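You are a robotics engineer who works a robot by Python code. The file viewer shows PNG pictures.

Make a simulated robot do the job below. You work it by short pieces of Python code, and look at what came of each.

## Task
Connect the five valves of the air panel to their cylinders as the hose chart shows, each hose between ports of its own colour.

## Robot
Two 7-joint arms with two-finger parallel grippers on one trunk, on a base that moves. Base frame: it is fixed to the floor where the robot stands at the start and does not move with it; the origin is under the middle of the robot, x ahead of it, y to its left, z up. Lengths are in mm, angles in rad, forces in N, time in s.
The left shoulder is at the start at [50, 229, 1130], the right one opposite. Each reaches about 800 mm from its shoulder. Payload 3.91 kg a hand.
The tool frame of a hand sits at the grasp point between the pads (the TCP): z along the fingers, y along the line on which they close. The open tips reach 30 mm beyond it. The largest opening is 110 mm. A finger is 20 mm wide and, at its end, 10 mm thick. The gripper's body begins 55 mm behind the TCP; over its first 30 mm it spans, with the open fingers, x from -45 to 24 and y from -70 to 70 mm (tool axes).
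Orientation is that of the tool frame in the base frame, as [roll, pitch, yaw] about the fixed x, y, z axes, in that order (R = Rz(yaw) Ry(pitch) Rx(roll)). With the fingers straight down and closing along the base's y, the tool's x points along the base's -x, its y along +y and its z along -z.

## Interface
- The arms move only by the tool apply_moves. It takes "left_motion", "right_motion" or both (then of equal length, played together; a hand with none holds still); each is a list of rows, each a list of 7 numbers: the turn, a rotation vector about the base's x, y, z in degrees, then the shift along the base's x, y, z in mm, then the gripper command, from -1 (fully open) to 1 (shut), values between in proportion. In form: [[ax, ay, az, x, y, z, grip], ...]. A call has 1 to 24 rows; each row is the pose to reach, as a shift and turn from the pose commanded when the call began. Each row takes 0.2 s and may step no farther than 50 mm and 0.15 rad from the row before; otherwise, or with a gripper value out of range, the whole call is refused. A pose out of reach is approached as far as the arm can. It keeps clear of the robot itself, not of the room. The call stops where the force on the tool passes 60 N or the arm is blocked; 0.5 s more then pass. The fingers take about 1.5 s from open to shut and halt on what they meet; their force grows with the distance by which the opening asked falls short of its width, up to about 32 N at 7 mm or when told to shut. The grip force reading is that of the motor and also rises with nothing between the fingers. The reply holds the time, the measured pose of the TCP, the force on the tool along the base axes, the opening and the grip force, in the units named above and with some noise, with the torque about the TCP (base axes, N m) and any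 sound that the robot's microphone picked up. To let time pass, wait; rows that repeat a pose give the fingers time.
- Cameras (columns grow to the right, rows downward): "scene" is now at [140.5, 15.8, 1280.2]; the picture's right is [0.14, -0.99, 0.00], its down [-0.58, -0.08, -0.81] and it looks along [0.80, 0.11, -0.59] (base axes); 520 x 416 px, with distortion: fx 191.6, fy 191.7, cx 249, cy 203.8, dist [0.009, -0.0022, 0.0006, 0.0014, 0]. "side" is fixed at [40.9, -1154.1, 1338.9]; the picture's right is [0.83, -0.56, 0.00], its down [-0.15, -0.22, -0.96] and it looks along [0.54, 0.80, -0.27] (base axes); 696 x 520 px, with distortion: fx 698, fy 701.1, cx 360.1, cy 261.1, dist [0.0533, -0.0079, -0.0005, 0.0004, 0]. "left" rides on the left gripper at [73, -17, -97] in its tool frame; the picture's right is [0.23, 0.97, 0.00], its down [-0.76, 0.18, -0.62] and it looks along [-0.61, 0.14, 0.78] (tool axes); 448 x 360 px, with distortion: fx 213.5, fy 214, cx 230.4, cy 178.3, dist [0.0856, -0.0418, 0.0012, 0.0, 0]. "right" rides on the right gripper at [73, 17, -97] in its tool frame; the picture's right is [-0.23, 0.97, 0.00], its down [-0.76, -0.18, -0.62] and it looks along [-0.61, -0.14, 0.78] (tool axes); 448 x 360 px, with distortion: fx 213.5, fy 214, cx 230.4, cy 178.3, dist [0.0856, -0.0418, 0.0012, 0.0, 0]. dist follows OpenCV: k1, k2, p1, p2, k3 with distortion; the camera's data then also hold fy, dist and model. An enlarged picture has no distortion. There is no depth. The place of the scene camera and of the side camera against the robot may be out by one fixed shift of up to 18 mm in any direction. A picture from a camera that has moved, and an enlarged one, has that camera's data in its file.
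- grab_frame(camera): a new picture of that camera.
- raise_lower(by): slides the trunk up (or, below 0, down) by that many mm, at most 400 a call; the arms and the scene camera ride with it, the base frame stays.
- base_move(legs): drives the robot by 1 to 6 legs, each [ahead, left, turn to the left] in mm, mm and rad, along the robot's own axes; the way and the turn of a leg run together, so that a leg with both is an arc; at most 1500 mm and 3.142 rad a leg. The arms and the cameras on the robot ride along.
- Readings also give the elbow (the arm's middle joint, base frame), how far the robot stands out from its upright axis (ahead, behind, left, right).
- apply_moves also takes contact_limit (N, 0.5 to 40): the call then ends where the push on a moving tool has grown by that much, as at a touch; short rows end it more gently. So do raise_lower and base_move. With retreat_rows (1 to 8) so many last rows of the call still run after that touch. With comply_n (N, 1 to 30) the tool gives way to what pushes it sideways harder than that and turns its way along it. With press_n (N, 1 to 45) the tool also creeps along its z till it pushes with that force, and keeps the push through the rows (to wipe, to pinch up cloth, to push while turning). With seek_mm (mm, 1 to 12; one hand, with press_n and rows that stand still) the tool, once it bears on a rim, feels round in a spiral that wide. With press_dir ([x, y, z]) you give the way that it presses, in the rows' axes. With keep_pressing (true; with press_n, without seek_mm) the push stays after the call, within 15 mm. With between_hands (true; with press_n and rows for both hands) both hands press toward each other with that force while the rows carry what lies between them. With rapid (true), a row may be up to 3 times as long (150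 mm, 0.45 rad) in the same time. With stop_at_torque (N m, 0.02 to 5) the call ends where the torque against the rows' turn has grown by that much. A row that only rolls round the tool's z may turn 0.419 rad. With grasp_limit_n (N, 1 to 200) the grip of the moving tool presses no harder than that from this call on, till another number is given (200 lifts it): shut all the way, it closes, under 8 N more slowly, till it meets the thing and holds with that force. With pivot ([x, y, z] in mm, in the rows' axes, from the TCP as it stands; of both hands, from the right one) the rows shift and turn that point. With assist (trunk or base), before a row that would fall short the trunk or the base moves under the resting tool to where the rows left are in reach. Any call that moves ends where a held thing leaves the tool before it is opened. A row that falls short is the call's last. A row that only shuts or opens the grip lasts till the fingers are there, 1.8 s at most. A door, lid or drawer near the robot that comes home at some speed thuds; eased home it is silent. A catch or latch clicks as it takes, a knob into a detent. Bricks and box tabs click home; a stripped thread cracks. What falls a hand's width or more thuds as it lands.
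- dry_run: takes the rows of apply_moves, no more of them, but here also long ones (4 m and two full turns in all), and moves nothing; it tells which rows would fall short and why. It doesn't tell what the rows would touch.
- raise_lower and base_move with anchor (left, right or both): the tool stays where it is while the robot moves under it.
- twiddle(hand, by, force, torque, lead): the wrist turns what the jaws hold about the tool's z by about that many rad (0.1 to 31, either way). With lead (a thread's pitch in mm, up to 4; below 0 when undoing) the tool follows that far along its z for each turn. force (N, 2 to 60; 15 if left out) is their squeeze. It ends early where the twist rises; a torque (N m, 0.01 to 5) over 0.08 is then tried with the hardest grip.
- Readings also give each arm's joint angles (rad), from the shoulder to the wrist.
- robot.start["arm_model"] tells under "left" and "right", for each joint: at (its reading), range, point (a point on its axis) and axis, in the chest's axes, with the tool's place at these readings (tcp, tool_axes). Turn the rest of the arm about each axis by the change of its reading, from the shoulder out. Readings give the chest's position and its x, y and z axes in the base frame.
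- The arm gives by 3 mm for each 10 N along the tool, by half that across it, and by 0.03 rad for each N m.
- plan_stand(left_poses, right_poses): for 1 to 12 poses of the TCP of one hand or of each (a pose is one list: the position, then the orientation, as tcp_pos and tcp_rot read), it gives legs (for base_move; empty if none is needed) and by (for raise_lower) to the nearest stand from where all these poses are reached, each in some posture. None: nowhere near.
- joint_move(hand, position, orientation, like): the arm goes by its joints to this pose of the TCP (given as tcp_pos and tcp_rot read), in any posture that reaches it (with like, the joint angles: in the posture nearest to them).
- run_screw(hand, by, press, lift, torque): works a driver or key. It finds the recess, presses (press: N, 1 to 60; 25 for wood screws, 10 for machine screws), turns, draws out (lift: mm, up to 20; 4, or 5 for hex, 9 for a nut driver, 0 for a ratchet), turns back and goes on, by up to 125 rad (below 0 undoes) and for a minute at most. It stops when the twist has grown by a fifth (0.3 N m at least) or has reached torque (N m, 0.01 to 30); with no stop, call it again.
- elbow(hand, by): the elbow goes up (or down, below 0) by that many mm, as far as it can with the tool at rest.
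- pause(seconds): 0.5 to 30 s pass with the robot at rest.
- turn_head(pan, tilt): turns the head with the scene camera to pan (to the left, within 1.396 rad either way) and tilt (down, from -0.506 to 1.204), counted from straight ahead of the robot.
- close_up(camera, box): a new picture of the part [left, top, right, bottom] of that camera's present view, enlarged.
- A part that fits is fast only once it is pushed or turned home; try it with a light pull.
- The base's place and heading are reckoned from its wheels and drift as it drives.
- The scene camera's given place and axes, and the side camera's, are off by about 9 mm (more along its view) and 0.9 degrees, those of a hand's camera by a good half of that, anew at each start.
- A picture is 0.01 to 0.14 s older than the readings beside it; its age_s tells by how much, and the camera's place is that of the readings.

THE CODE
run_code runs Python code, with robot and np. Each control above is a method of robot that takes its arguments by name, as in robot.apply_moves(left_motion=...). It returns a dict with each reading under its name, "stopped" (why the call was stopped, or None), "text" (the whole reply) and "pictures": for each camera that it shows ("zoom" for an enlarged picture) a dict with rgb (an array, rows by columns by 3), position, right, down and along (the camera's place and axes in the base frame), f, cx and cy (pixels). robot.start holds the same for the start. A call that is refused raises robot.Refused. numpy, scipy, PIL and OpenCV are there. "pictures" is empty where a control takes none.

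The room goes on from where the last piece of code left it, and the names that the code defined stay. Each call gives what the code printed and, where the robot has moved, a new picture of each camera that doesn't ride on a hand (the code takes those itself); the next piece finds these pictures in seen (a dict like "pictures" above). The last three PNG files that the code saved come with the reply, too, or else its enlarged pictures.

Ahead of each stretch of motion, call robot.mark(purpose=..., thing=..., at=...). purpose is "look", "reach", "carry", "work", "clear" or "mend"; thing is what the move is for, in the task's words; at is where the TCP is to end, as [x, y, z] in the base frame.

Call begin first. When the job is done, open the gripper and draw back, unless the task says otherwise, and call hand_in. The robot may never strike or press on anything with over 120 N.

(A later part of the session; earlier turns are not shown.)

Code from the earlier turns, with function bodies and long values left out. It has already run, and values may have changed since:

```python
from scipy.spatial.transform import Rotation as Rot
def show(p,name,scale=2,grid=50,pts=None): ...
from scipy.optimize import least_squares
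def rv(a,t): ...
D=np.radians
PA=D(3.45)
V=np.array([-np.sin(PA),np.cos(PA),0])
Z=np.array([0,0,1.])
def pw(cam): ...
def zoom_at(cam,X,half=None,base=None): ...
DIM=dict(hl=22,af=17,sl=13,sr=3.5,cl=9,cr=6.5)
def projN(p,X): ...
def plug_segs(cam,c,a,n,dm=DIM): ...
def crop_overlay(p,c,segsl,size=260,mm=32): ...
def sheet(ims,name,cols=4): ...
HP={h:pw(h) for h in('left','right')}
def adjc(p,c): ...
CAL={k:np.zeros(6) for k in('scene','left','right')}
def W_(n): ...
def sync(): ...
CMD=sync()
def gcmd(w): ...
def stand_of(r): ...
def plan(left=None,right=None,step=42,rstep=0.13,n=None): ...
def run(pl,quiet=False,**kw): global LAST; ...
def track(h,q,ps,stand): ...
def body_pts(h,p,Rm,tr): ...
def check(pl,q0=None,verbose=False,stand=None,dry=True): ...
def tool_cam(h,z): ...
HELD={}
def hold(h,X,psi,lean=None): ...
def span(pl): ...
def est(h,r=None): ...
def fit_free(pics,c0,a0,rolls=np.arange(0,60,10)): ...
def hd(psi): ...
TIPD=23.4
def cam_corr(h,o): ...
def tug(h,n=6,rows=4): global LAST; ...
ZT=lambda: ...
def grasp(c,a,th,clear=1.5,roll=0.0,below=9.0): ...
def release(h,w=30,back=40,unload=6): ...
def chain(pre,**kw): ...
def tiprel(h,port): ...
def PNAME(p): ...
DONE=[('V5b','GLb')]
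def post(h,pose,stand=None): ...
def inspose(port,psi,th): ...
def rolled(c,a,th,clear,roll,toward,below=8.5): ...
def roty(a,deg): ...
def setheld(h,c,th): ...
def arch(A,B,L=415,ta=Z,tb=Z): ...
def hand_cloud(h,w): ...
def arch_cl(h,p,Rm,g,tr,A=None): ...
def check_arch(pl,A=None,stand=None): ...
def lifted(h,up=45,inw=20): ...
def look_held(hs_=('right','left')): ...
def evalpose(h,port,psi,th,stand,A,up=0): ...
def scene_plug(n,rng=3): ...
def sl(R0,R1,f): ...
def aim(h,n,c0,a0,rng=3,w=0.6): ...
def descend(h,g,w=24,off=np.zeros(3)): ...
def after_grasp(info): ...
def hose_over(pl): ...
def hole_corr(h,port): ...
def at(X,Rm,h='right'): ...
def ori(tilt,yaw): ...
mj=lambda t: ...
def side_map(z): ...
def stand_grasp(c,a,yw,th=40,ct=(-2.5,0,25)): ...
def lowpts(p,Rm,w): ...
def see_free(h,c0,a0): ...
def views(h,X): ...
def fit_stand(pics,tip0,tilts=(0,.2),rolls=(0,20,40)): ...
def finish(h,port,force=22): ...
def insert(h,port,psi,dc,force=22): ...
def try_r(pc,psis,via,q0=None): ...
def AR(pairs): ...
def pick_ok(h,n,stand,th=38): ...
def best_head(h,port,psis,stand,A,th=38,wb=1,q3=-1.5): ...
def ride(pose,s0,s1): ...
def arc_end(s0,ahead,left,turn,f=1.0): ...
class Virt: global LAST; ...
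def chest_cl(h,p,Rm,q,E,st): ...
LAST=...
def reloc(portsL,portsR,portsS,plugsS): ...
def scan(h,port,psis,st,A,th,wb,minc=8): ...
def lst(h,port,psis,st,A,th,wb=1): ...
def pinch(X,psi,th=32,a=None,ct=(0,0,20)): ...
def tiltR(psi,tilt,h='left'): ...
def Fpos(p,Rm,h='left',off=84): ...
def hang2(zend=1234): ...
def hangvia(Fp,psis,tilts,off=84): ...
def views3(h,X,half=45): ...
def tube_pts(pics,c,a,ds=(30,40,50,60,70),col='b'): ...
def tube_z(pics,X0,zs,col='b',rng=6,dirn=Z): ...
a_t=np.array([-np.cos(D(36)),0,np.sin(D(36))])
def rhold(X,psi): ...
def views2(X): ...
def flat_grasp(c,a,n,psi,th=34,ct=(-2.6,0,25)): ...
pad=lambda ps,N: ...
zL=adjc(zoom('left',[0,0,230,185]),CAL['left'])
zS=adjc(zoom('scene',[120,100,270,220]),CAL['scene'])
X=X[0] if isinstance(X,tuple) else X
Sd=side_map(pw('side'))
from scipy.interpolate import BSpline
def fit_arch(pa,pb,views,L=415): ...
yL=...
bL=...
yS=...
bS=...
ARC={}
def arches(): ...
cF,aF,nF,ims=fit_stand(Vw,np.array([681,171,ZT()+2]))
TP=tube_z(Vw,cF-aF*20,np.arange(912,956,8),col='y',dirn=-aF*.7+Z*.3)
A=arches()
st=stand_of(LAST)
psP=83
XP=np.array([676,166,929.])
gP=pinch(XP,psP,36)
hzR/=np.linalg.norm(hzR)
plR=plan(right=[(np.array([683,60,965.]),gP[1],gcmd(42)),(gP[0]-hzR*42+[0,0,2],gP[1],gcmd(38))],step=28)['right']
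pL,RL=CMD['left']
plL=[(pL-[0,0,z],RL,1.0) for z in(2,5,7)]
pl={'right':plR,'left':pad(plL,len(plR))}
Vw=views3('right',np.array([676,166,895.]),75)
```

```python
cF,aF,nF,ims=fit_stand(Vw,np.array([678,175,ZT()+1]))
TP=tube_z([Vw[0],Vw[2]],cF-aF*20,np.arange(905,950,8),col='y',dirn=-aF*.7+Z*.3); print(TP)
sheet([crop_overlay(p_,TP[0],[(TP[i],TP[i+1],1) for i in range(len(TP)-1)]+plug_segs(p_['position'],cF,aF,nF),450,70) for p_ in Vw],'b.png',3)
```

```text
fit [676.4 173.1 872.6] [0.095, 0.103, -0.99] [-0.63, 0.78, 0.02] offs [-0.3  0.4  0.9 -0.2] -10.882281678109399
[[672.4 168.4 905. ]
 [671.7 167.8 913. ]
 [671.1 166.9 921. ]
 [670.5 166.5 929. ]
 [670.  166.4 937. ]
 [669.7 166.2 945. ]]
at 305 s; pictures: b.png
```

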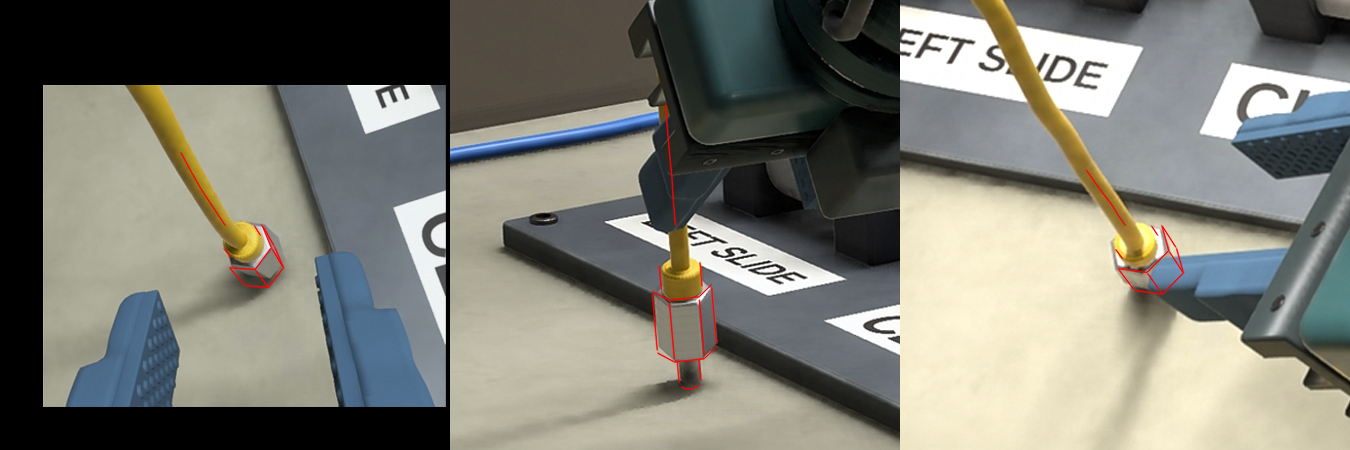

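```python
XP=np.array([670.8,167.5,928.]); gP=pinch(XP,psP,36,a=np.array([.05,.05,-1])/np.sqrt(1.005))
plR=plan(right=[(gP[0],gP[1],gcmd(26))],step=18)['right']; pl={'right':plR+[(gP[0],gP[1],1.0)]*2}
r=run(pl,grasp_limit_n=16)
T,Rt=est('right'); PLUG_R=(Rt.T@(cF-T),Rt.T@aF,Rt.T@nF); HELD['right']=(np.array([0,0,20.])+a_t*20,a_t); setheld('left',(-0.6,29.9),32.9)
pv,pc='V1y','CLy'
for psL in(-78,-82):
    eL=hold('left',W_(pv)+[0,0,TIPD+16],psL); eR=rhold([752,110,1105],80)
    WL=[at([790,275,1195],tiltR(-98,26),'left'),at([885,285,1115],tiltR(-85,8),'left'),hold('left',[932,240,1035],psL+4),hold('left',[938,180,990],psL+2),hold('left',W_(pv)+V*18+[0,0,48],psL),eL]
    WR=[rhold([676,163,985],psP),rhold([700,140,1060],82),eR]
    plL=plan(left=WL,step=28,rstep=.1)['left']; plR=plan(right=WR,n=12)['right']; pl={'left':plL,'right':pad(plR,len(plL))}
    qe=check(pl,verbose=False); check_arch(pl); span(pl); hose_over(pl)
```

```text
t 307.7 stopped: None | base [364.8, -108.5, 0.171] chest [364.8, -108.7, 1245.2]
  r [669.7, 149.1, 937.9] F [0.3, -0.5, -0.4] w 4.8 g 16.5 q [0.94, 0.14, -1.61, 1.72, -2.64, 0.61, 0.47] E [701.5, -303.6, 1063.7]
   ["right joints allow a turn about the tool's z of: [2.094, -4.014]"]
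   err r [ 1.4 -1.2  1.9] [-0.04, 0.27, 0.63]
rows 19 arm-arm 137@18
 l err 0.2 margin 0.12(j6@0) wall 43 rail 672 chart 91 chest 232 lowest 980 q_end [1.31, 0.57, -1.65, 0.85, -0.52, 1.08, -1.63] E [ 607.7  318.4 1174.3]
 r err 0.0 margin 0.23(j5@0) wall 348 rail 172 chart 135 chest 102 lowest 946 q_end [1.34, 0.33, -1.39, 1.9, -2.03, 0.84, 0.35] E [ 755.8 -354.7 1180.1]
 dry: every row is in reach
 arch l [198, 183, 168, 153, 137, 120, 105, 89, 72, 58, 43, 31, 28, 26, 9, -3, -3, -3, -5] (-5, 'wrist', 'V2y-LSy')
 arch r [88, 88, 87, 86, 87, 89, 90, 87, 83, 77, 70, 68, 68, 68, 68, 68, 68, 68, 68] (68, 'body', 'V5b-GLb')
 hose need [365, 347, 328, 311, 296, 284, 274, 269, 268, 268, 266, 266, 269, 268, 267, 267, 270, 275, 278]
 hose above arches ['-', '-', '-', '-', 238, 156, 171, 174, 178, 167, 156, 140, 124, 101, 71, 53, 36, 7, -6]
rows 19 arm-arm 135@18
 l err 0.2 margin 0.12(j6@0) wall 42 rail 672 chart 85 chest 223 lowest 980 q_end [1.31, 0.51, -1.64, 0.72, -0.52, 1.2, -1.69] E [ 619.2  302.7 1172. ]
 r err 0.0 margin 0.23(j5@0) wall 348 rail 172 chart 135 chest 102 lowest 946 q_end [1.34, 0.33, -1.39, 1.9, -2.03, 0.84, 0.35] E [ 755.8 -354.7 1180.1]
 dry: every row is in reach
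 arch l [198, 183, 168, 153, 137, 120, 104, 89, 72, 58, 43, 32, 29, 27, 14, -1, -3, -3, 1] (-3, 'body', 'V2y-LSy')
 arch r [88, 88, 87, 86, 87, 89, 90, 87, 83, 77, 70, 68, 68, 68, 68, 68, 68, 68, 68] (68, 'body', 'V5b-GLb')
 hose need [365, 347, 328, 311, 297, 284, 274, 269, 268, 268, 266, 266, 269, 269, 267, 267, 270, 275, 278]
 hose above arches ['-', '-', '-', '-', 238, 156, 170, 174, 177, 167, 156, 140, 124, 101, 71, 53, 36, 7, -6]
at 308 s; pictures: scene, side
```

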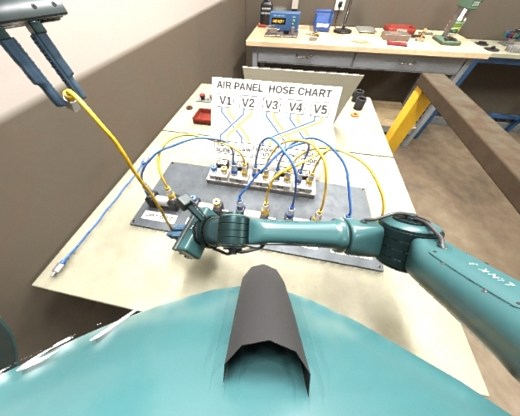

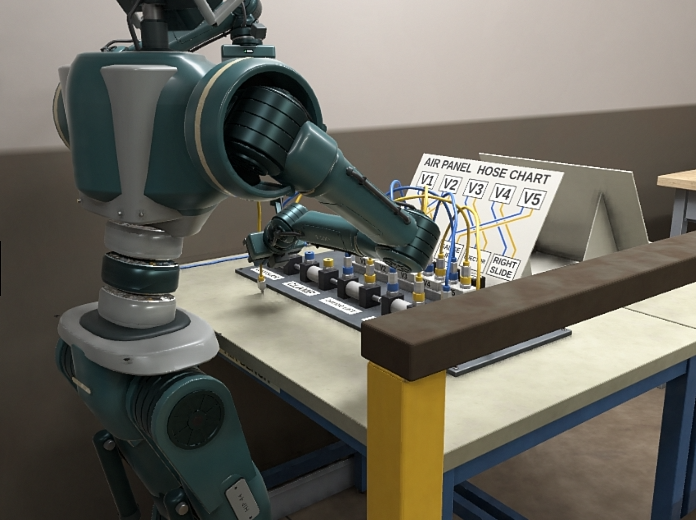

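```python
for psL,dx in((-82,8),(-84,4),(-80,12)):
    eL=hold('left',W_(pv)+[0,0,TIPD+14],psL)
    WL=[at([790,275,1195],tiltR(-98,26),'left'),at([885,290,1105],tiltR(-85,8),'left'),hold('left',[932+dx*.5,255,1015],psL+8),hold('left',[938+dx,205,970],psL+5),hold('left',[941+dx,160,962],psL+2),eL]
    plL=plan(left=WL,step=27,rstep=.1)['left']; pl={'left':plL,'right':pad(plR,len(plL))}
    print(psL,dx); qe=check(pl,verbose=False); check_arch(pl); TR=track('left',LAST['left_joint angles'],plL,stand_of(LAST)); print([round(t[0][3],2) for t in TR])
```

```text
-82 8
rows 21 arm-arm 134@20
 l err 0.2 margin 0.12(j6@0) wall 37 rail 672 chart 81 chest 220 lowest 978 q_end [1.31, 0.5, -1.64, 0.72, -0.51, 1.2, -1.7] E [ 619.5  301.9 1171.2]
 r err 0.0 margin 0.23(j5@0) wall 348 rail 172 chart 135 chest 102 lowest 946 q_end [1.34, 0.33, -1.39, 1.9, -2.03, 0.84, 0.35] E [ 755.8 -354.7 1180.1]
 dry: every row is in reach
 arch l [198, 183, 168, 154, 139, 123, 108, 94, 78, 64, 52, 42, 40, 46, 44, 32, 27, 21, 12, 1, 2] (1, 'body', 'V2y-LSy')
 arch r [88, 88, 87, 86, 87, 89, 90, 87, 83, 77, 70, 68, 68, 68, 68, 68, 68, 68, 68, 68, 68] (68, 'body', 'V5b-GLb')
[np.float64(1.66), np.float64(1.56), np.float64(1.46), np.float64(1.36), np.float64(1.26), np.float64(1.16), np.float64(1.06), np.float64(0.96), np.float64(0.85), np.float64(0.74), np.float64(0.66), np.float64(0.61), np.float64(0.58), np.float64(0.58), np.float64(0.57), np.float64(0.52), np.float64(0.52), np.float64(0.54), np.float64(0.58), np.float64(0.67), np.float64(0.72)]
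-84 4
rows 21 arm-arm 130@20
 l err 0.2 margin 0.12(j6@0) wall 37 rail 672 chart 81 chest 217 lowest 978 q_end [1.31, 0.46, -1.64, 0.64, -0.51, 1.26, -1.73] E [ 625.9  292.2 1170. ]
 r err 0.0 margin 0.23(j5@0) wall 348 rail 172 chart 135 chest 102 lowest 946 q_end [1.34, 0.33, -1.39, 1.9, -2.03, 0.84, 0.35] E [ 755.8 -354.7 1180.1]
 dry: every row is in reach
 arch l [198, 183, 169, 154, 139, 123, 108, 94, 78, 64, 52, 42, 40, 46, 47, 33, 28, 22, 13, 1, 2] (1, 'body', 'V2y-LSy')
 arch r [88, 88, 87, 86, 87, 89, 90, 87, 83, 77, 70, 68, 68, 68, 68, 68, 68, 68, 68, 68, 68] (68, 'body', 'V5b-GLb')
[np.float64(1.66), np.float64(1.56), np.float64(1.46), np.float64(1.36), np.float64(1.26), np.float64(1.16), np.float64(1.06), np.float64(0.96), np.float64(0.85), np.float64(0.74), np.float64(0.65), np.float64(0.58), np.float64(0.54), np.float64(0.52), np.float64(0.5), np.float64(0.46), np.float64(0.47), np.float64(0.49), np.float64(0.54), np.float64(0.61), np.float64(0.64)]
-80 12
rows 21 arm-arm 138@20
 l err 0.2 margin 0.12(j6@0) wall 38 rail 672 chart 80 chest 223 lowest 978 q_end [1.31, 0.54, -1.65, 0.78, -0.52, 1.14, -1.67] E [ 613.6  310.3 1172.4]
 r err 0.0 margin 0.23(j5@0) wall 348 rail 172 chart 135 chest 102 lowest 946 q_end [1.34, 0.33, -1.39, 1.9, -2.03, 0.84, 0.35] E [ 755.8 -354.7 1180.1]
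 dry: every row is in reach
 arch l [198, 183, 168, 154, 138, 122, 107, 93, 78, 64, 52, 42, 41, 46, 42, 30, 27, 20, 10, 3, -1] (-1, 'wrist', 'V2y-LSy')
 arch r [88, 88, 87, 86, 87, 89, 90, 87, 83, 77, 70, 68, 68, 68, 68, 68, 68, 68, 68, 68, 68] (68, 'body', 'V5b-GLb')
[np.float64(1.66), np.float64(1.56), np.float64(1.46), np.float64(1.36), np.float64(1.26), np.float64(1.16), np.float64(1.06), np.float64(0.96), np.float64(0.85), np.float64(0.74), np.float64(0.66), np.float64(0.63), np.float64(0.62), np.float64(0.63), np.float64(0.62), np.float64(0.58), np.float64(0.56), np.float64(0.58), np.float64(0.62), np.float64(0.73), np.float64(0.78)]
at 308 s; pictures: scene, side
```

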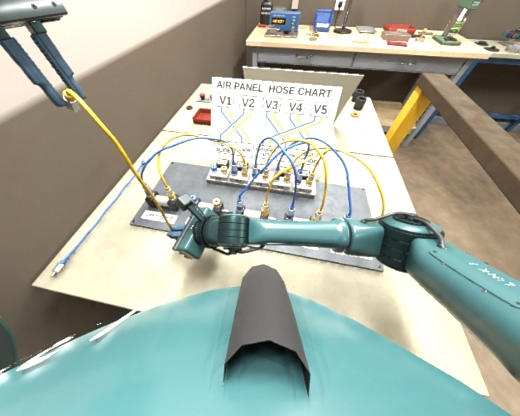

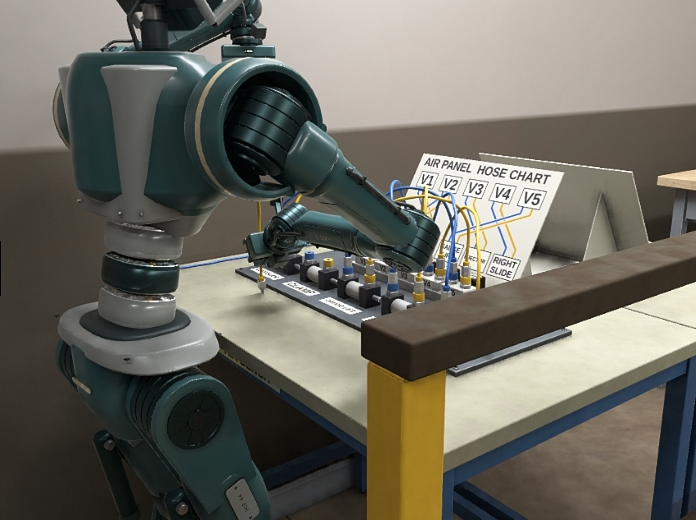

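```python
psL,dx=-82,8; eL=hold('left',W_(pv)+[0,0,TIPD+14],psL); eR=rhold([785,115,1140],80)
WL=[at([790,275,1200],tiltR(-98,26),'left'),at([885,290,1110],tiltR(-85,8),'left'),hold('left',[932+dx*.5,255,1015],psL+8),hold('left',[938+dx,205,970],psL+5),hold('left',[941+dx,160,962],psL+2),eL]
WR=[rhold([676,163,985],psP),rhold([705,135,1065],82),eR]
plL=plan(left=WL,step=26,rstep=.1)['left']; plR=plan(right=WR,n=16)['right']; pl={'left':plL,'right':pad(plR,len(plL))}
qe=check(pl); check_arch(pl); span(pl); hose_over(pl)
robot.mark(purpose='carry',thing='yellow hose to V1 and CLAMP',at=eL[0].round().tolist())
r=run(pl)
o=look_held(('left',))
if not r['stopped']: dc,im=hole_corr('left',pv); sheet([im],'b.png',1)
show(HP['left'],'c.png',2)
```

```text
rows 21 arm-arm 130@20
 l err 0.2 margin 0.12(j6@0) wall 38 rail 672 chart 81 chest 220 lowest 978 q_end [1.31, 0.5, -1.65, 0.72, -0.51, 1.2, -1.7] E [ 619.6  301.9 1171.5]
 r err 0.0 margin 0.23(j5@0) wall 348 rail 184 chart 135 chest 102 lowest 945 q_end [1.41, 0.31, -1.34, 1.78, -1.86, 0.86, 0.21] E [ 760.2 -348.1 1202. ]
 dry: every row is in reach
 arch l [198, 184, 170, 155, 141, 125, 110, 96, 80, 66, 53, 43, 40, 46, 45, 32, 27, 21, 12, 1, 2] (1, 'body', 'V2y-LSy')
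 arch r [88, 88, 88, 86, 86, 87, 88, 86, 85, 84, 83, 82, 81, 82, 85, 85, 85, 85, 85, 85, 85] (81, 'body', 'V5b-GLb')
 hose need [367, 352, 337, 323, 311, 299, 289, 281, 277, 274, 273, 272, 274, 278, 283, 288, 293, 293, 291, 286, 284]
 hose above arches ['-', '-', '-', '-', 241, 161, 176, 180, 175, 169, 160, 150, 135, 122, 109, 97, 77, 66, 47, 31, -6]
t 312.4 stopped: None | base [364.8, -108.5, 0.171] chest [364.0, -109.1, 1246.9]
  l [939.2, 150.0, 979.0] F [-0.1, -0.8, 0.2] w 16.9 g 31.9 q [1.23, 0.49, -1.41, 0.7, -0.73, 1.25, -1.65] E [612.5, 298.5, 1152.8]
  r [784.0, 97.8, 1151.9] F [0.4, 0.3, -0.7] w 4.8 g 16.4 q [1.42, 0.31, -1.35, 1.77, -1.83, 0.84, 0.19] E [761.7, -347.3, 1204.0]
   ["left joints allow a turn about the tool's z of: [1.396, -4.887]", "right joints allow a turn about the tool's z of: [3.316, -3.316]"]
   err l [ 0.4 -1.7  0.6] [-0.18, -0.15, 0.03]
   err r [ 1.9 -2.1  0.9] [-0.05, 0.31, 0.61]
 held l c [-1.4  0.3 30.9] tilt 32.6 yaw 0.3 roll 1.0 score 4.62 tip [-21.1   0.4  43.6]
 hole corr [-1.5 -0.8  0. ] score 6.51 reading corr [-0.7  1.2]
at 313 s; pictures: scene, side, a.png, b.png, c.png
```

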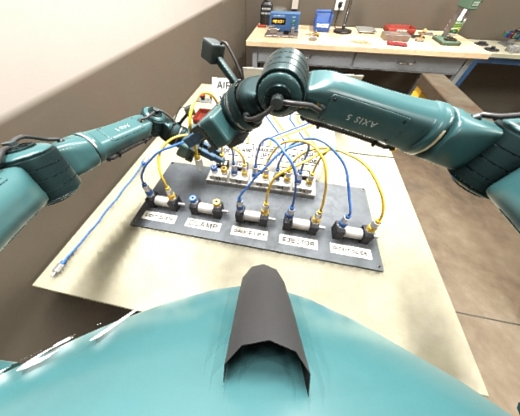

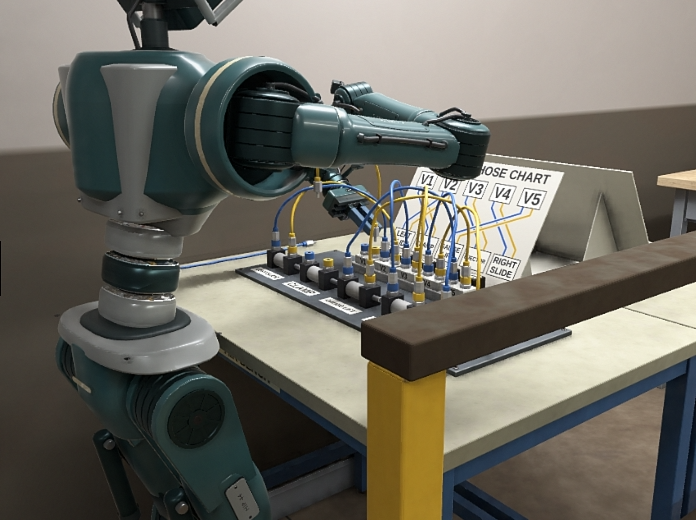

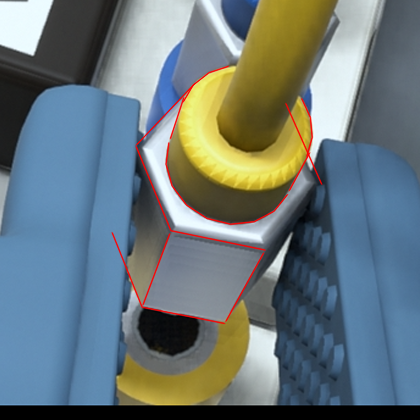

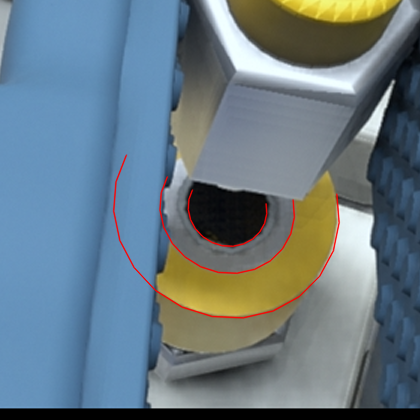

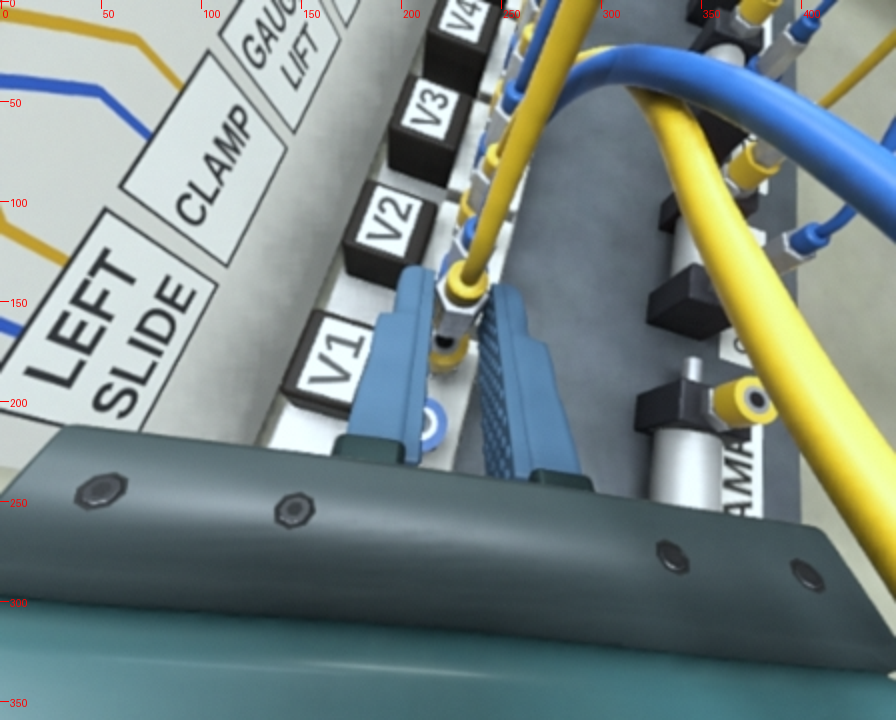

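```python
setheld('left',(-0.8,30.0),32.7)
ok=insert('left',pv,psL,dc); print(ok)
T,Rt=est('right'); c0=T+Rt@PLUG_R[0]; Vw=views2(c0)
cF,aF,nF,ims=fit_free(Vw,c0,np.array([0,0,-1.])); sheet(ims,'a.png',2); print(c0)
```

```text
t 315.1 stopped: stopped in row 5 (left hand): the force on the tool changed by as much as was asked; the commanded pose now lies on the row's line, as far along as the tool got | base [364.8, -108.5, 0.171] chest [364.0, -109.0, 1246.8]
  l [937.0, 149.1, 959.8] F [-0.8, 0.3, -3.7] w 16.9 g 31.6 q [1.2, 0.46, -1.4, 0.65, -0.73, 1.25, -1.69] E [616.9, 289.2, 1146.6]
   ["left joints allow a turn about the tool's z of: [1.396, -4.887]", "stopped in row 5 (left hand): the force on the tool changed by as much as was asked; the commanded pose now lies on the row's line, as far along as the tool got"]
   err l [-0.3  0.1  4.5] [0.07, -0.06, -0.04]
 tip rel [-1.5 -1.1 -4.8]
t 317.5 stopped: None | base [364.8, -108.5, 0.171] chest [361.1, -110.3, 1246.6]
  l [936.7, 149.7, 951.7] F [-5.9, 1.5, 20.7] w 17.0 g 31.7 q [1.18, 0.41, -1.38, 0.55, -0.71, 1.3, -1.76] E [620.8, 277.0, 1137.4]
   ["left joints allow a turn about the tool's z of: [1.222, -4.887]", 'heard: snap']
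 tip rel [ -0.6  -1.9 -12.3]
t 318.8 stopped: None | base [364.9, -108.5, 0.171] chest [364.5, -109.1, 1246.1]
  l [936.6, 148.4, 952.6] F [-0.5, -1.0, -8.1] w 16.9 g 31.8 q [1.18, 0.45, -1.39, 0.63, -0.74, 1.25, -1.7] E [620.9, 283.6, 1143.3]
   ["left joints allow a turn about the tool's z of: [1.222, -4.887]"]
   rose 0.7
 tip rel [ -1.2  -1.8 -12.4]
True
fit [ 793.1  117.6 1082.2] [-0.063, -0.109, -0.992] [0.49, -0.87, 0.06] offs [ 3.2 -2.2] -7.525901447955957
[ 788.9  118.3 1084.7]
at 319 s; pictures: scene, side, a.png
```

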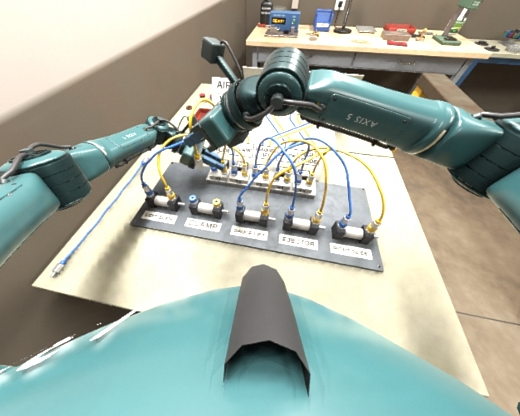

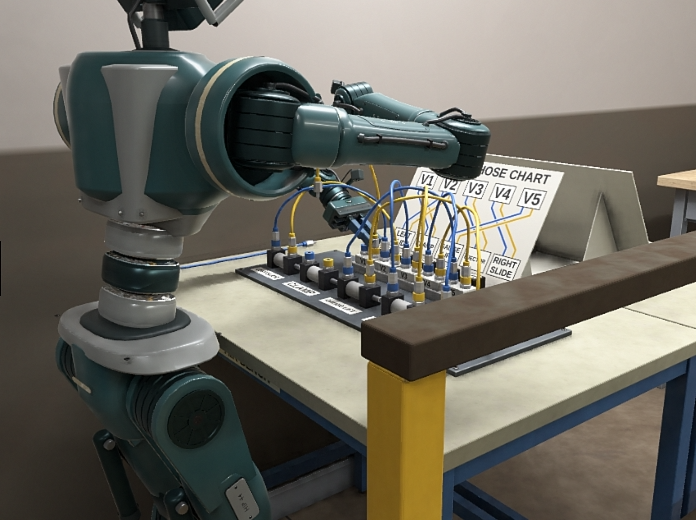

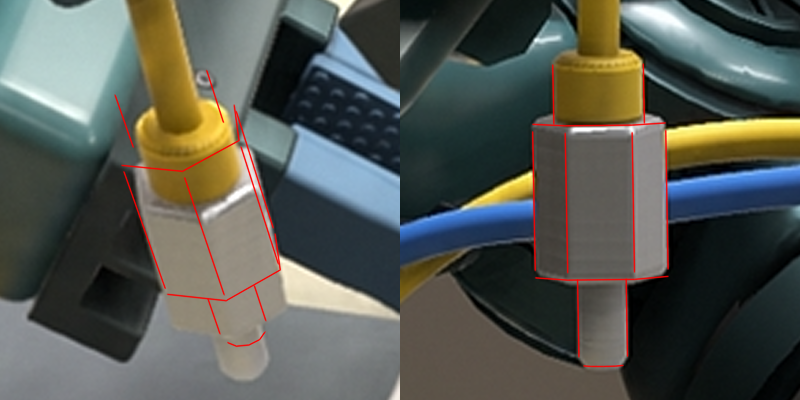

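```python
cF,aF,nF,ims=fit_free(Vw,c0+[0,0,-4],np.array([-.03,-.05,-1.])); sheet(ims,'a.png',2)
T,Rt=est('right'); PLUG_R=(Rt.T@(cF-T),Rt.T@aF,Rt.T@nF); print(PLUG_R, np.degrees(np.arctan2(nF[1],nF[0])))
def handover(hR,psi=-58):
    c_=hR[0]+hR[1]@PLUG_R[0]; a__=hR[1]@PLUG_R[1]; n__=hR[1]@PLUG_R[2]; pg,Rg=flat_grasp(c_,a__,n__,psi,34,np.array([-3.0,0,25.5])); hz=Rg[:,2]*[1,1,0]; hz/=np.linalg.norm(hz)
    print(' plug',c_,'L heading',np.degrees(np.arctan2(Rg[1,2],Rg[0,2])-PA).round()); return c_,a__,n__,pg,Rg,(pg-hz*34+[0,0,0],Rg,gcmd(32))
pre,out=release('left',w=28,unload=4); R0=CMD['left'][1]
hR=rhold([752,105,1110],60); c_,a__,n__,pg,Rg,preg=handover(hR)
pL=CMD['left'][0]; hz0=R0[:,2]*[1,1,0]; hz0/=np.linalg.norm(hz0)
WL=[(pL-hz0*40+[3,0,12],R0,gcmd(28)),(np.array([935,245,1005.]),rv(Z,D(6))@R0,gcmd(28)),(np.array([900,295,1080.]),sl(R0,Rg,.45),gcmd(30)),(np.array([820,285,1115.]),sl(R0,Rg,.6),gcmd(32)),(np.array([735,235,1095.]),sl(R0,Rg,.85),gcmd(32)),preg]
pl=chain({'left':pre},left=WL,right=[hR],step=36,rstep=.115); qe=check(pl,verbose=False); check_arch(pl)
with Virt({'left':preg,'right':hR},{},qe,stand_of(LAST)):
    one={'left':[(pg,Rg,gcmd(32))]}; check(one,dry=False); check_arch(one)
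```

```text
fit [ 788.1  114.  1080.7] [-0.03, -0.042, -0.999] [0.5, -0.86, 0.02] offs [0.8 0.5] -9.284239134902087
(array([-48.7,   1.7,  55.5]), array([-0.8, -0. ,  0.6]), array([-0.5,  0.6, -0.7])) -59.83946125866188
 plug [ 753.6  104.3 1049.7] L heading -56.0
rows 19 arm-arm 31@18
 l err 0.3 margin 0.26(j4@18) wall 11 rail 671 chart 70 chest 177 lowest 948 q_end [1.25, 1.44, -1.51, 2.25, -1.29, 0.48, -0.51] E [ 378.8  435.2 1228.2]
 r err 0.0 margin 0.43(j5@18) wall 408 rail 187 chart 135 chest 116 lowest 1115 q_end [1.34, 0.25, -1.41, 2.02, -2.43, 1.12, 0.91] E [ 756.5 -331.7 1179.9]
 dry: every row is in reach
 arch l [0, 0, 0, 10, 20, 22, 23, 39, 33, 27, 22, 33, 39, 37, 50, 63, 80, 95, 95] (0, 'fore', 'V2b-LSb')
 arch r [85, 85, 85, 85, 84, 82, 81, 80, 79, 79, 79, 79, 79, 80, 81, 82, 84, 85, 86] (79, 'body', 'V5b-GLb')
rows 1 arm-arm 8@0
 l err 0.0 margin 0.29(j4@0) wall 18 rail 657 chart 135 chest 178 lowest 1066 q_end [1.28, 1.32, -1.52, 2.23, -1.48, 0.48, -0.3] E [ 415.1  431.9 1219. ]
 arch l [90] (90, 'body', 'V2y-LSy')
at 319 s; pictures: scene, side, a.png
```

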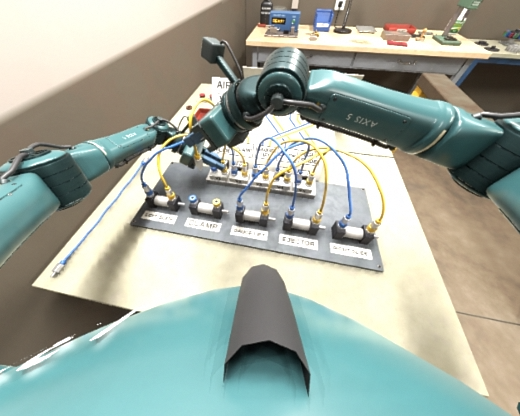

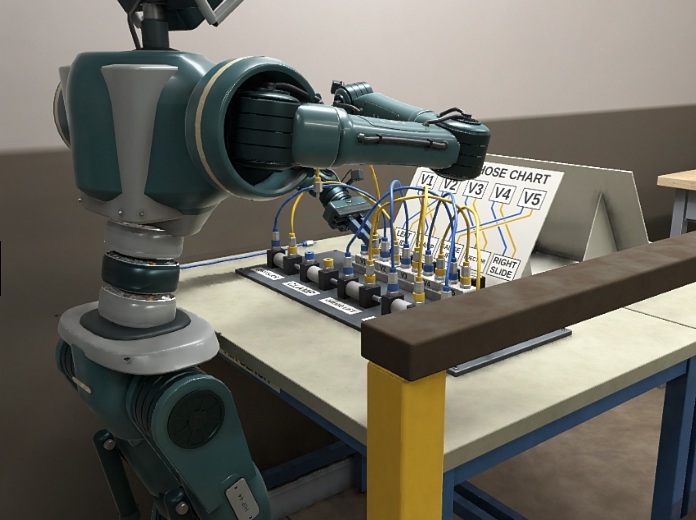

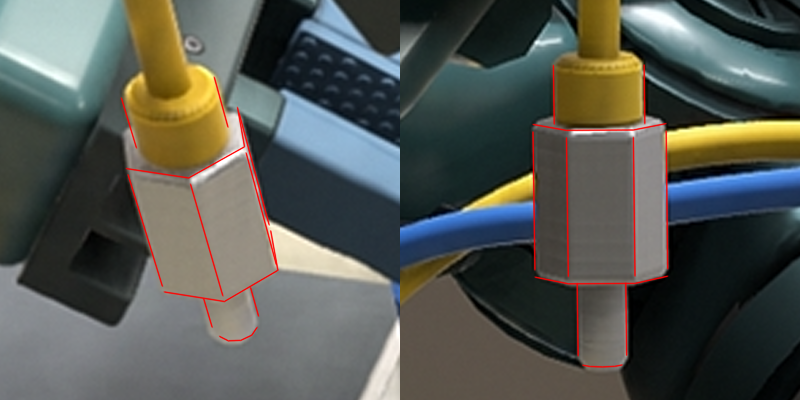

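```python
import inspect
for h in pl:
    print(h,len(pl[h]))
    for p,Rm,g in pl[h]: print('  ',p.round(0),round(np.degrees(np.arctan2(Rm[1,2],Rm[0,2])-PA)),round(g,2))
```

```text
left 19
   [937. 149. 949.] -82 1.0
   [937. 149. 949.] -82 0.49
   [937. 149. 949.] -82 0.49
   [935. 162. 953.] -82 0.49
   [932. 192. 967.] -82 0.49
   [934. 221. 985.] -79 0.49
   [ 935.  246. 1006.] -76 0.49
   [ 929.  268. 1031.] -74 0.48
   [ 917.  286. 1057.] -72 0.47
   [ 897.  295. 1083.] -70 0.45
   [ 869.  293. 1101.] -68 0.44
   [ 838.  288. 1113.] -67 0.43
   [ 805.  281. 1114.] -65 0.42
   [ 774.  268. 1109.] -63 0.42
   [ 747.  250. 1101.] -61 0.42
   [ 731.  223. 1091.] -59 0.42
   [ 724.  192. 1080.] -57 0.42
   [ 721.  160. 1071.] -56 0.42
   [ 721.  147. 1066.] -56 0.42
right 19
   [ 783.   99. 1152.] 80 1.0
   [ 783.   99. 1152.] 80 1.0
   [ 783.   99. 1152.] 80 1.0
   [ 782.   99. 1151.] 79 1.0
   [ 780.   98. 1149.] 78 1.0
   [ 777.   98. 1147.] 77 1.0
   [ 774.   97. 1145.] 75 1.0
   [ 772.   96. 1143.] 74 1.0
   [ 769.   96. 1141.] 73 1.0
   [ 767.   95. 1139.] 71 1.0
   [ 764.   95. 1137.] 70 1.0
   [ 761.   94. 1135.] 69 1.0
   [ 759.   94. 1133.] 67 1.0
   [ 756.   93. 1131.] 66 1.0
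   [ 754.   92. 1129.] 65 1.0
   [ 751.   92. 1127.] 63 1.0
   [ 748.   91. 1125.] 62 1.0
   [ 746.   91. 1123.] 61 1.0
   [ 745.   91. 1122.] 60 1.0
at 319 s; pictures: none, as the robot has not moved
```

```python
robot.mark(purpose='reach',thing='the free plug of the yellow hose of valve 1',at=pl['left'][-1][0].round().tolist())
r=run(pl)
CMD['left']=est('left')
print(CMD['left'][0], r['stopped'])
cF2,aF2,nF2,ims=see_free('left',c_,a__)
sheet(ims,'a.png',3)
show(HP['left'],'b.png',2)
```

```text
t 323.2 stopped: None | base [364.8, -108.4, 0.171] chest [363.9, -109.9, 1252.5]
  l [721.0, 146.2, 1070.0] F [-0.4, -0.5, -0.1] w 31.8 g 0.0 q [1.15, 1.44, -1.42, 2.24, -1.28, 0.48, -0.55] E [374.3, 435.1, 1232.1]
  r [745.8, 89.4, 1122.9] F [0.4, -0.7, 0.1] w 4.8 g 16.3 q [1.32, 0.26, -1.4, 2.02, -2.44, 1.1, 0.88] E [752.2, -333.5, 1180.0]
   ["left joints allow a turn about the tool's z of: [2.443, -3.491]", "right joints allow a turn about the tool's z of: [2.967, -5.236]"]
   err l [-0.2  0.4  4.9] [-0.4, -0.45, -0.32]
   err r [ 1.2 -0.6  1.3] [0.17, 0.3, 0.73]
[ 720.9  146.6 1070.7] None
fit [ 753.6  104.2 1051.1] [-0.063, -0.054, -0.997] [0.58, -0.81, 0.01] offs [ 0.1  0.8  0.3 -0.3] -7.282673627477299
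at 324 s; pictures: scene, side, a.png, b.png
```

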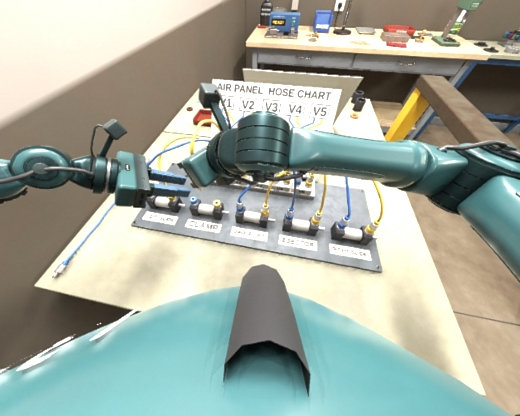

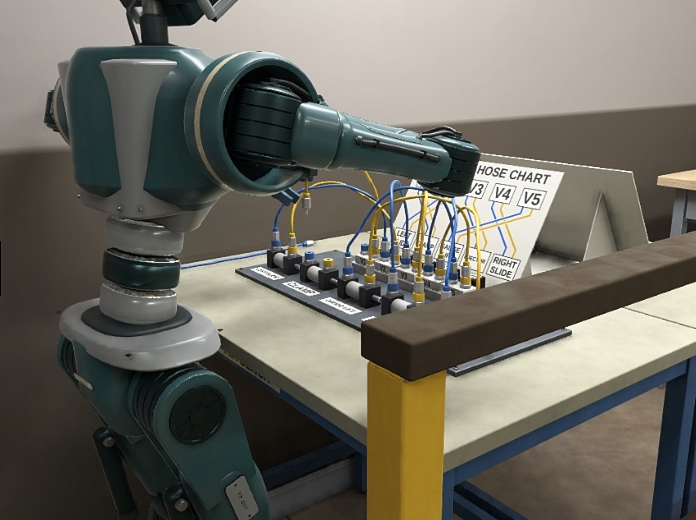

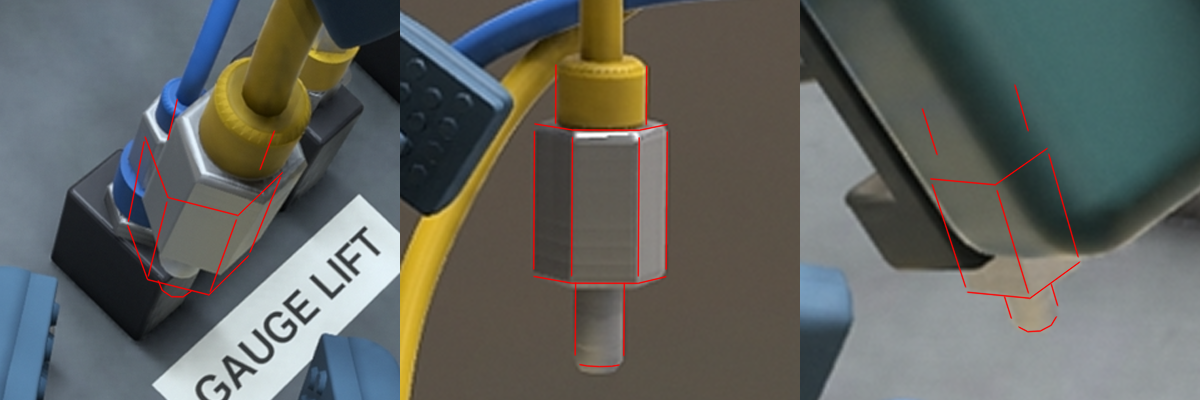

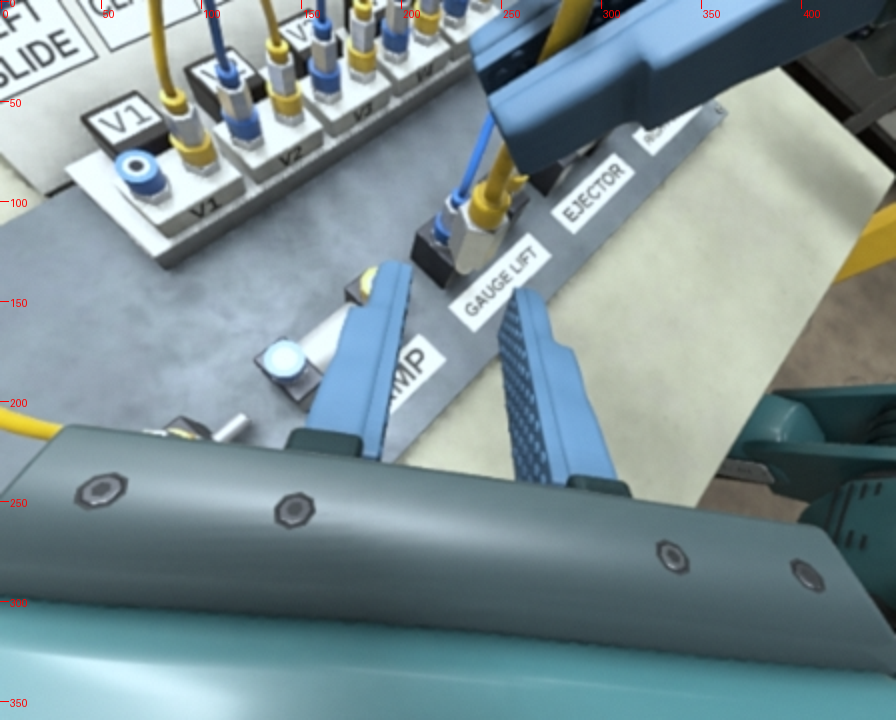

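```python
h='left'; c0=cF2
base=HP[h]; d=np.linalg.norm(c0-base['position']); z=zoom_at(h,c0,half=max(37,213*42/d),base=adjc(base,CAL[h]))
T,Rt=CMD[h]; Te,_=est(h); zt=tool_cam(h,z); zc=dict(zt); zc['position']=np.array([T[0],T[1],(T[2]+Te[2])/2])+Rt@zt['position']
for k in('right','down','along'): zc[k]=Rt@zt[k]
zd=side_map(zoom_at('side',c0,base=side_map(pw('side'))))
res=[]
for dz in (0,):
  for dd in (1.5,3):
    c1=c0-zc['down']*dd+zc['right']*0.8
    zd2=dict(zd); zd2['position']=zd['position']+(c1-c0)
    res.append(fit_free([zc,zd2],c1,aF2,rolls=np.arange(0,60,15)))
sheet(res[0][3]+res[1][3],'a.png',4)
print(est('left')[0],est('right')[0],CMD['right'][0])
```

```text
fit [ 753.   101.5 1052.1] [-0.092, -0.098, -0.991] [0.58, -0.82, 0.03] offs [-0.2 -0.1] -5.880273464978095
fit [ 755.   101.  1053.5] [-0.075, -0.073, -0.994] [0.56, -0.83, 0.02] offs [ 0.3 -0.9] -5.684010313658579
[ 720.9  146.6 1070.7] [ 745.9   89.7 1123. ] [ 744.8   90.5 1121.8]
at 324 s; pictures: a.png
```

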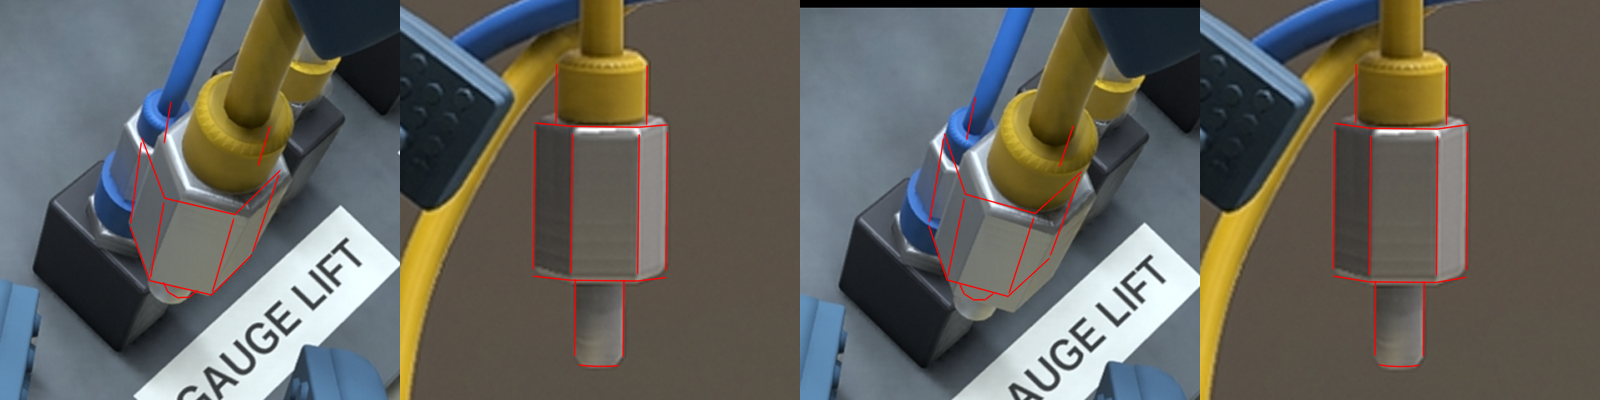

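```python
zr=adjc(zoom_at('right',cF2,half=45,base=adjc(HP['right'],CAL['right'])),CAL['right'])
show(zc,'a.png',2,50); show(zr,'b.png',2,50)
print(PLUG_R, c_,a__,n__)
```

```text
(array([-48.7,   1.7,  55.5]), array([-0.8, -0. ,  0.6]), array([-0.5,  0.6, -0.7])) [ 753.6  104.3 1049.7] [-0. -0. -1.] [ 0.2 -1.   0. ]
at 324 s; pictures: a.png, b.png
```

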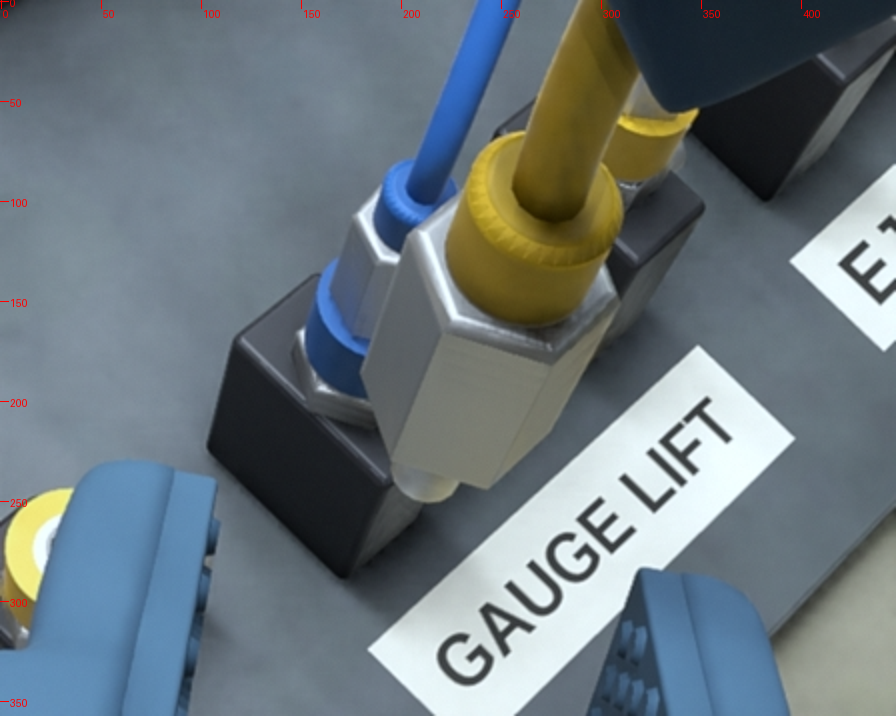

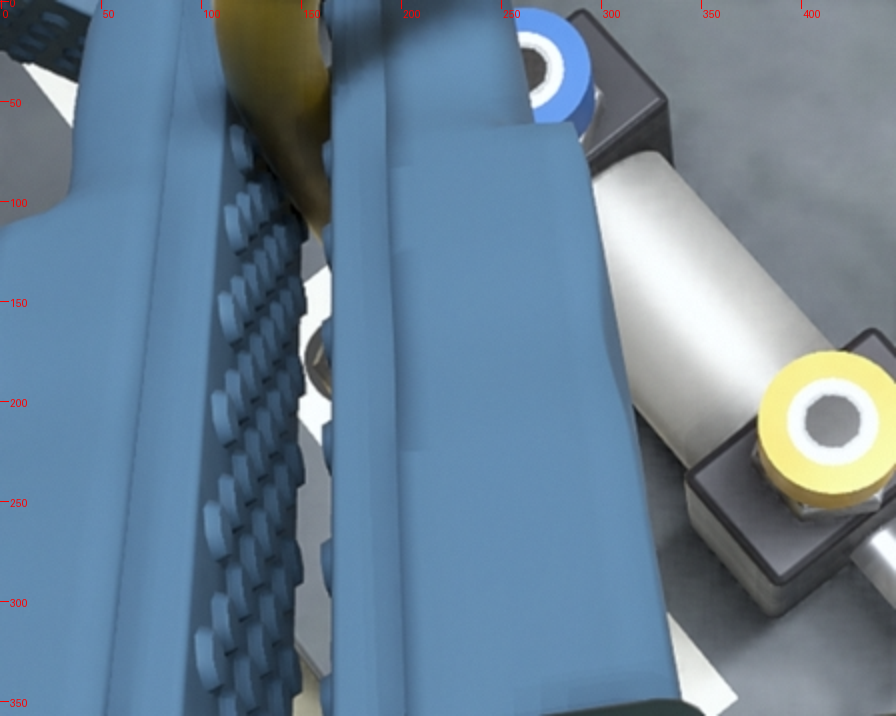

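```python
from scipy.optimize import least_squares
bot=np.array([(181,186),(195,229),(244,243),(275,214)],float); top=np.array([(204,119),(222,164),(275,182),(308,152)],float)
Rr=DIM['af']/np.sqrt(3)-.25; hh=DIM['hl']/2
def verts(c,a,n):
    b=np.cross(a,n); return np.array([Rr*(np.cos((k+.5)*np.pi/3)*n+np.sin((k+.5)*np.pi/3)*b) for k in range(6)])
def mk(x):
    Rq=Rot.from_rotvec(x[3:6]/15).as_matrix(); return cF2+x[:3],Rq@aF2,Rq@nF2
V=verts(cF2,aF2,nF2); uv=projN(zc,cF2+V+aF2*hh); ks=[int(np.argmin(np.linalg.norm(uv-b_,axis=1))) for b_ in bot]; print(ks,uv.round())
sv=zd['along']; 
def res_(x):
    c,a,n=mk(x); V=verts(c,a,n)[ks]
    e=np.r_[(projN(zc,c+V+a*hh)-bot).ravel(),(projN(zc,c+V-a*(hh-1))-top).ravel()]/2
    return np.r_[e,x[:3]@zd['right']/1.5,x[:3]@zd['down']/1.5,x[:3]@sv/4,(a-aF2)@zd['right']/.02,x[3:6]/3]
s=least_squares(res_,np.zeros(6)); cM,aM,nM=mk(s.x); print(cM,aM.round(3).tolist(),nM.round(2).tolist(),np.abs(s.fun).round(1).tolist())
sheet([crop_overlay(zc,cM,plug_segs(zc['position'],cM,aM,nM),450,28),crop_overlay(zd,cM,plug_segs(zd['position'],cM,aM,nM),450,28)],'a.png',2)
```

```text
[4, 3, 2, 1] [[244. 179.]
 [260. 221.]
 [229. 252.]
 [180. 240.]
 [164. 197.]
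 [196. 167.]]
[ 752.7  100.2 1051.6] [-0.026, -0.001, -1.0] [0.57, -0.82, -0.01] [0.3, 0.2, 0.3, 0.1, 0.1, 0.3, 0.1, 0.3, 0.3, 0.8, 0.5, 0.8, 0.1, 0.2, 0.7, 0.5, 1.0, 0.3, 1.0, 0.0, 0.3, 0.2, 0.1]
at 324 s; pictures: a.png
```

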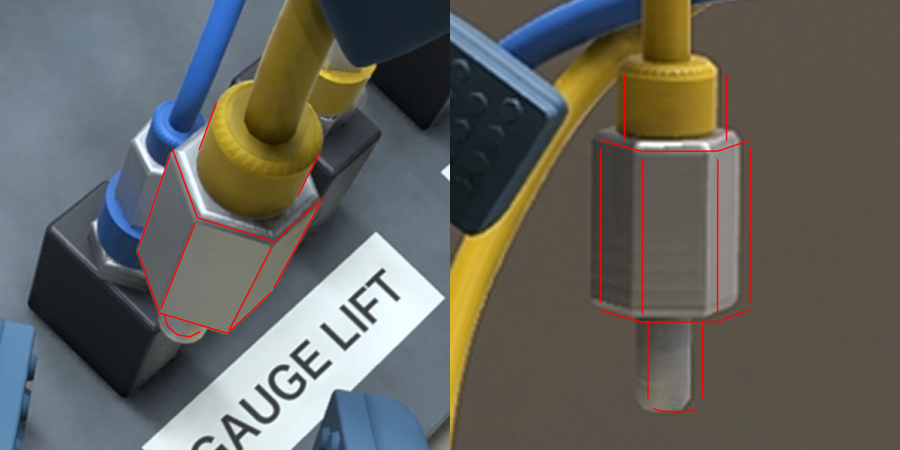

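```python
print(np.degrees(PA))
ct=np.array([-3,0,25.5])
for ps_ in(-35,-90):
    pg,Rg=flat_grasp(cM,aM,nM,ps_,34,ct); hz=Rg[:,2]*[1,1,0]; hz/=np.linalg.norm(hz)
    print('heading',np.degrees(np.arctan2(Rg[1,2],Rg[0,2])-PA).round(),pg)
    p=plan(left=[(pg-hz*22,sl(CMD['left'][1],Rg,.9),gcmd(30)),(pg,Rg,gcmd(28))],step=14,rstep=.1)
    check(p); check_arch(p)
keepH=HELD['left']; setheld('left',(-2.5,26.5),34.2)
for ps_ in(-30,-35,-40,-45,-50,-55):
    po=hold('left',W_('CLy')+[0,0,11],ps_); p=plan(left=[po]); TR=track('left',LAST['left_joint angles'],p['left'],stand_of(LAST))
    print(ps_,arch_cl('left',po[0],po[1],gcmd(28),TR[-1],None),TR[-1][0].round(2).tolist(),TR[-1][2])
HELD['left']=keepH
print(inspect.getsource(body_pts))
```

```text
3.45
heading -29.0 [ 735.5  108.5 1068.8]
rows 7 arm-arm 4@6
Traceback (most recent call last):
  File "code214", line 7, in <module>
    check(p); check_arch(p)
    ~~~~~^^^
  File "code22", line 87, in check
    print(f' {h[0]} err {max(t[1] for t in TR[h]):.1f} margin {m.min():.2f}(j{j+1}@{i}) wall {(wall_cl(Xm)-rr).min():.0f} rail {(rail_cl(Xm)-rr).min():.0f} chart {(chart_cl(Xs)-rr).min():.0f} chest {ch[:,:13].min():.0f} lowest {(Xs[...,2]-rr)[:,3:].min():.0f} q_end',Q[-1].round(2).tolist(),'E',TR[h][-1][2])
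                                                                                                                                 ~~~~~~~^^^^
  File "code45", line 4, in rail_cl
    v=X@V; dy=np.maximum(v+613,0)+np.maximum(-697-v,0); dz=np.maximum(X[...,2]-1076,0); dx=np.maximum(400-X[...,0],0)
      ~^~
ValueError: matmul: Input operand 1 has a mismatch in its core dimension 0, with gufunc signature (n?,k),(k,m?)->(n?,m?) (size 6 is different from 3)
at 324 s; pictures: none, as the robot has not moved
```

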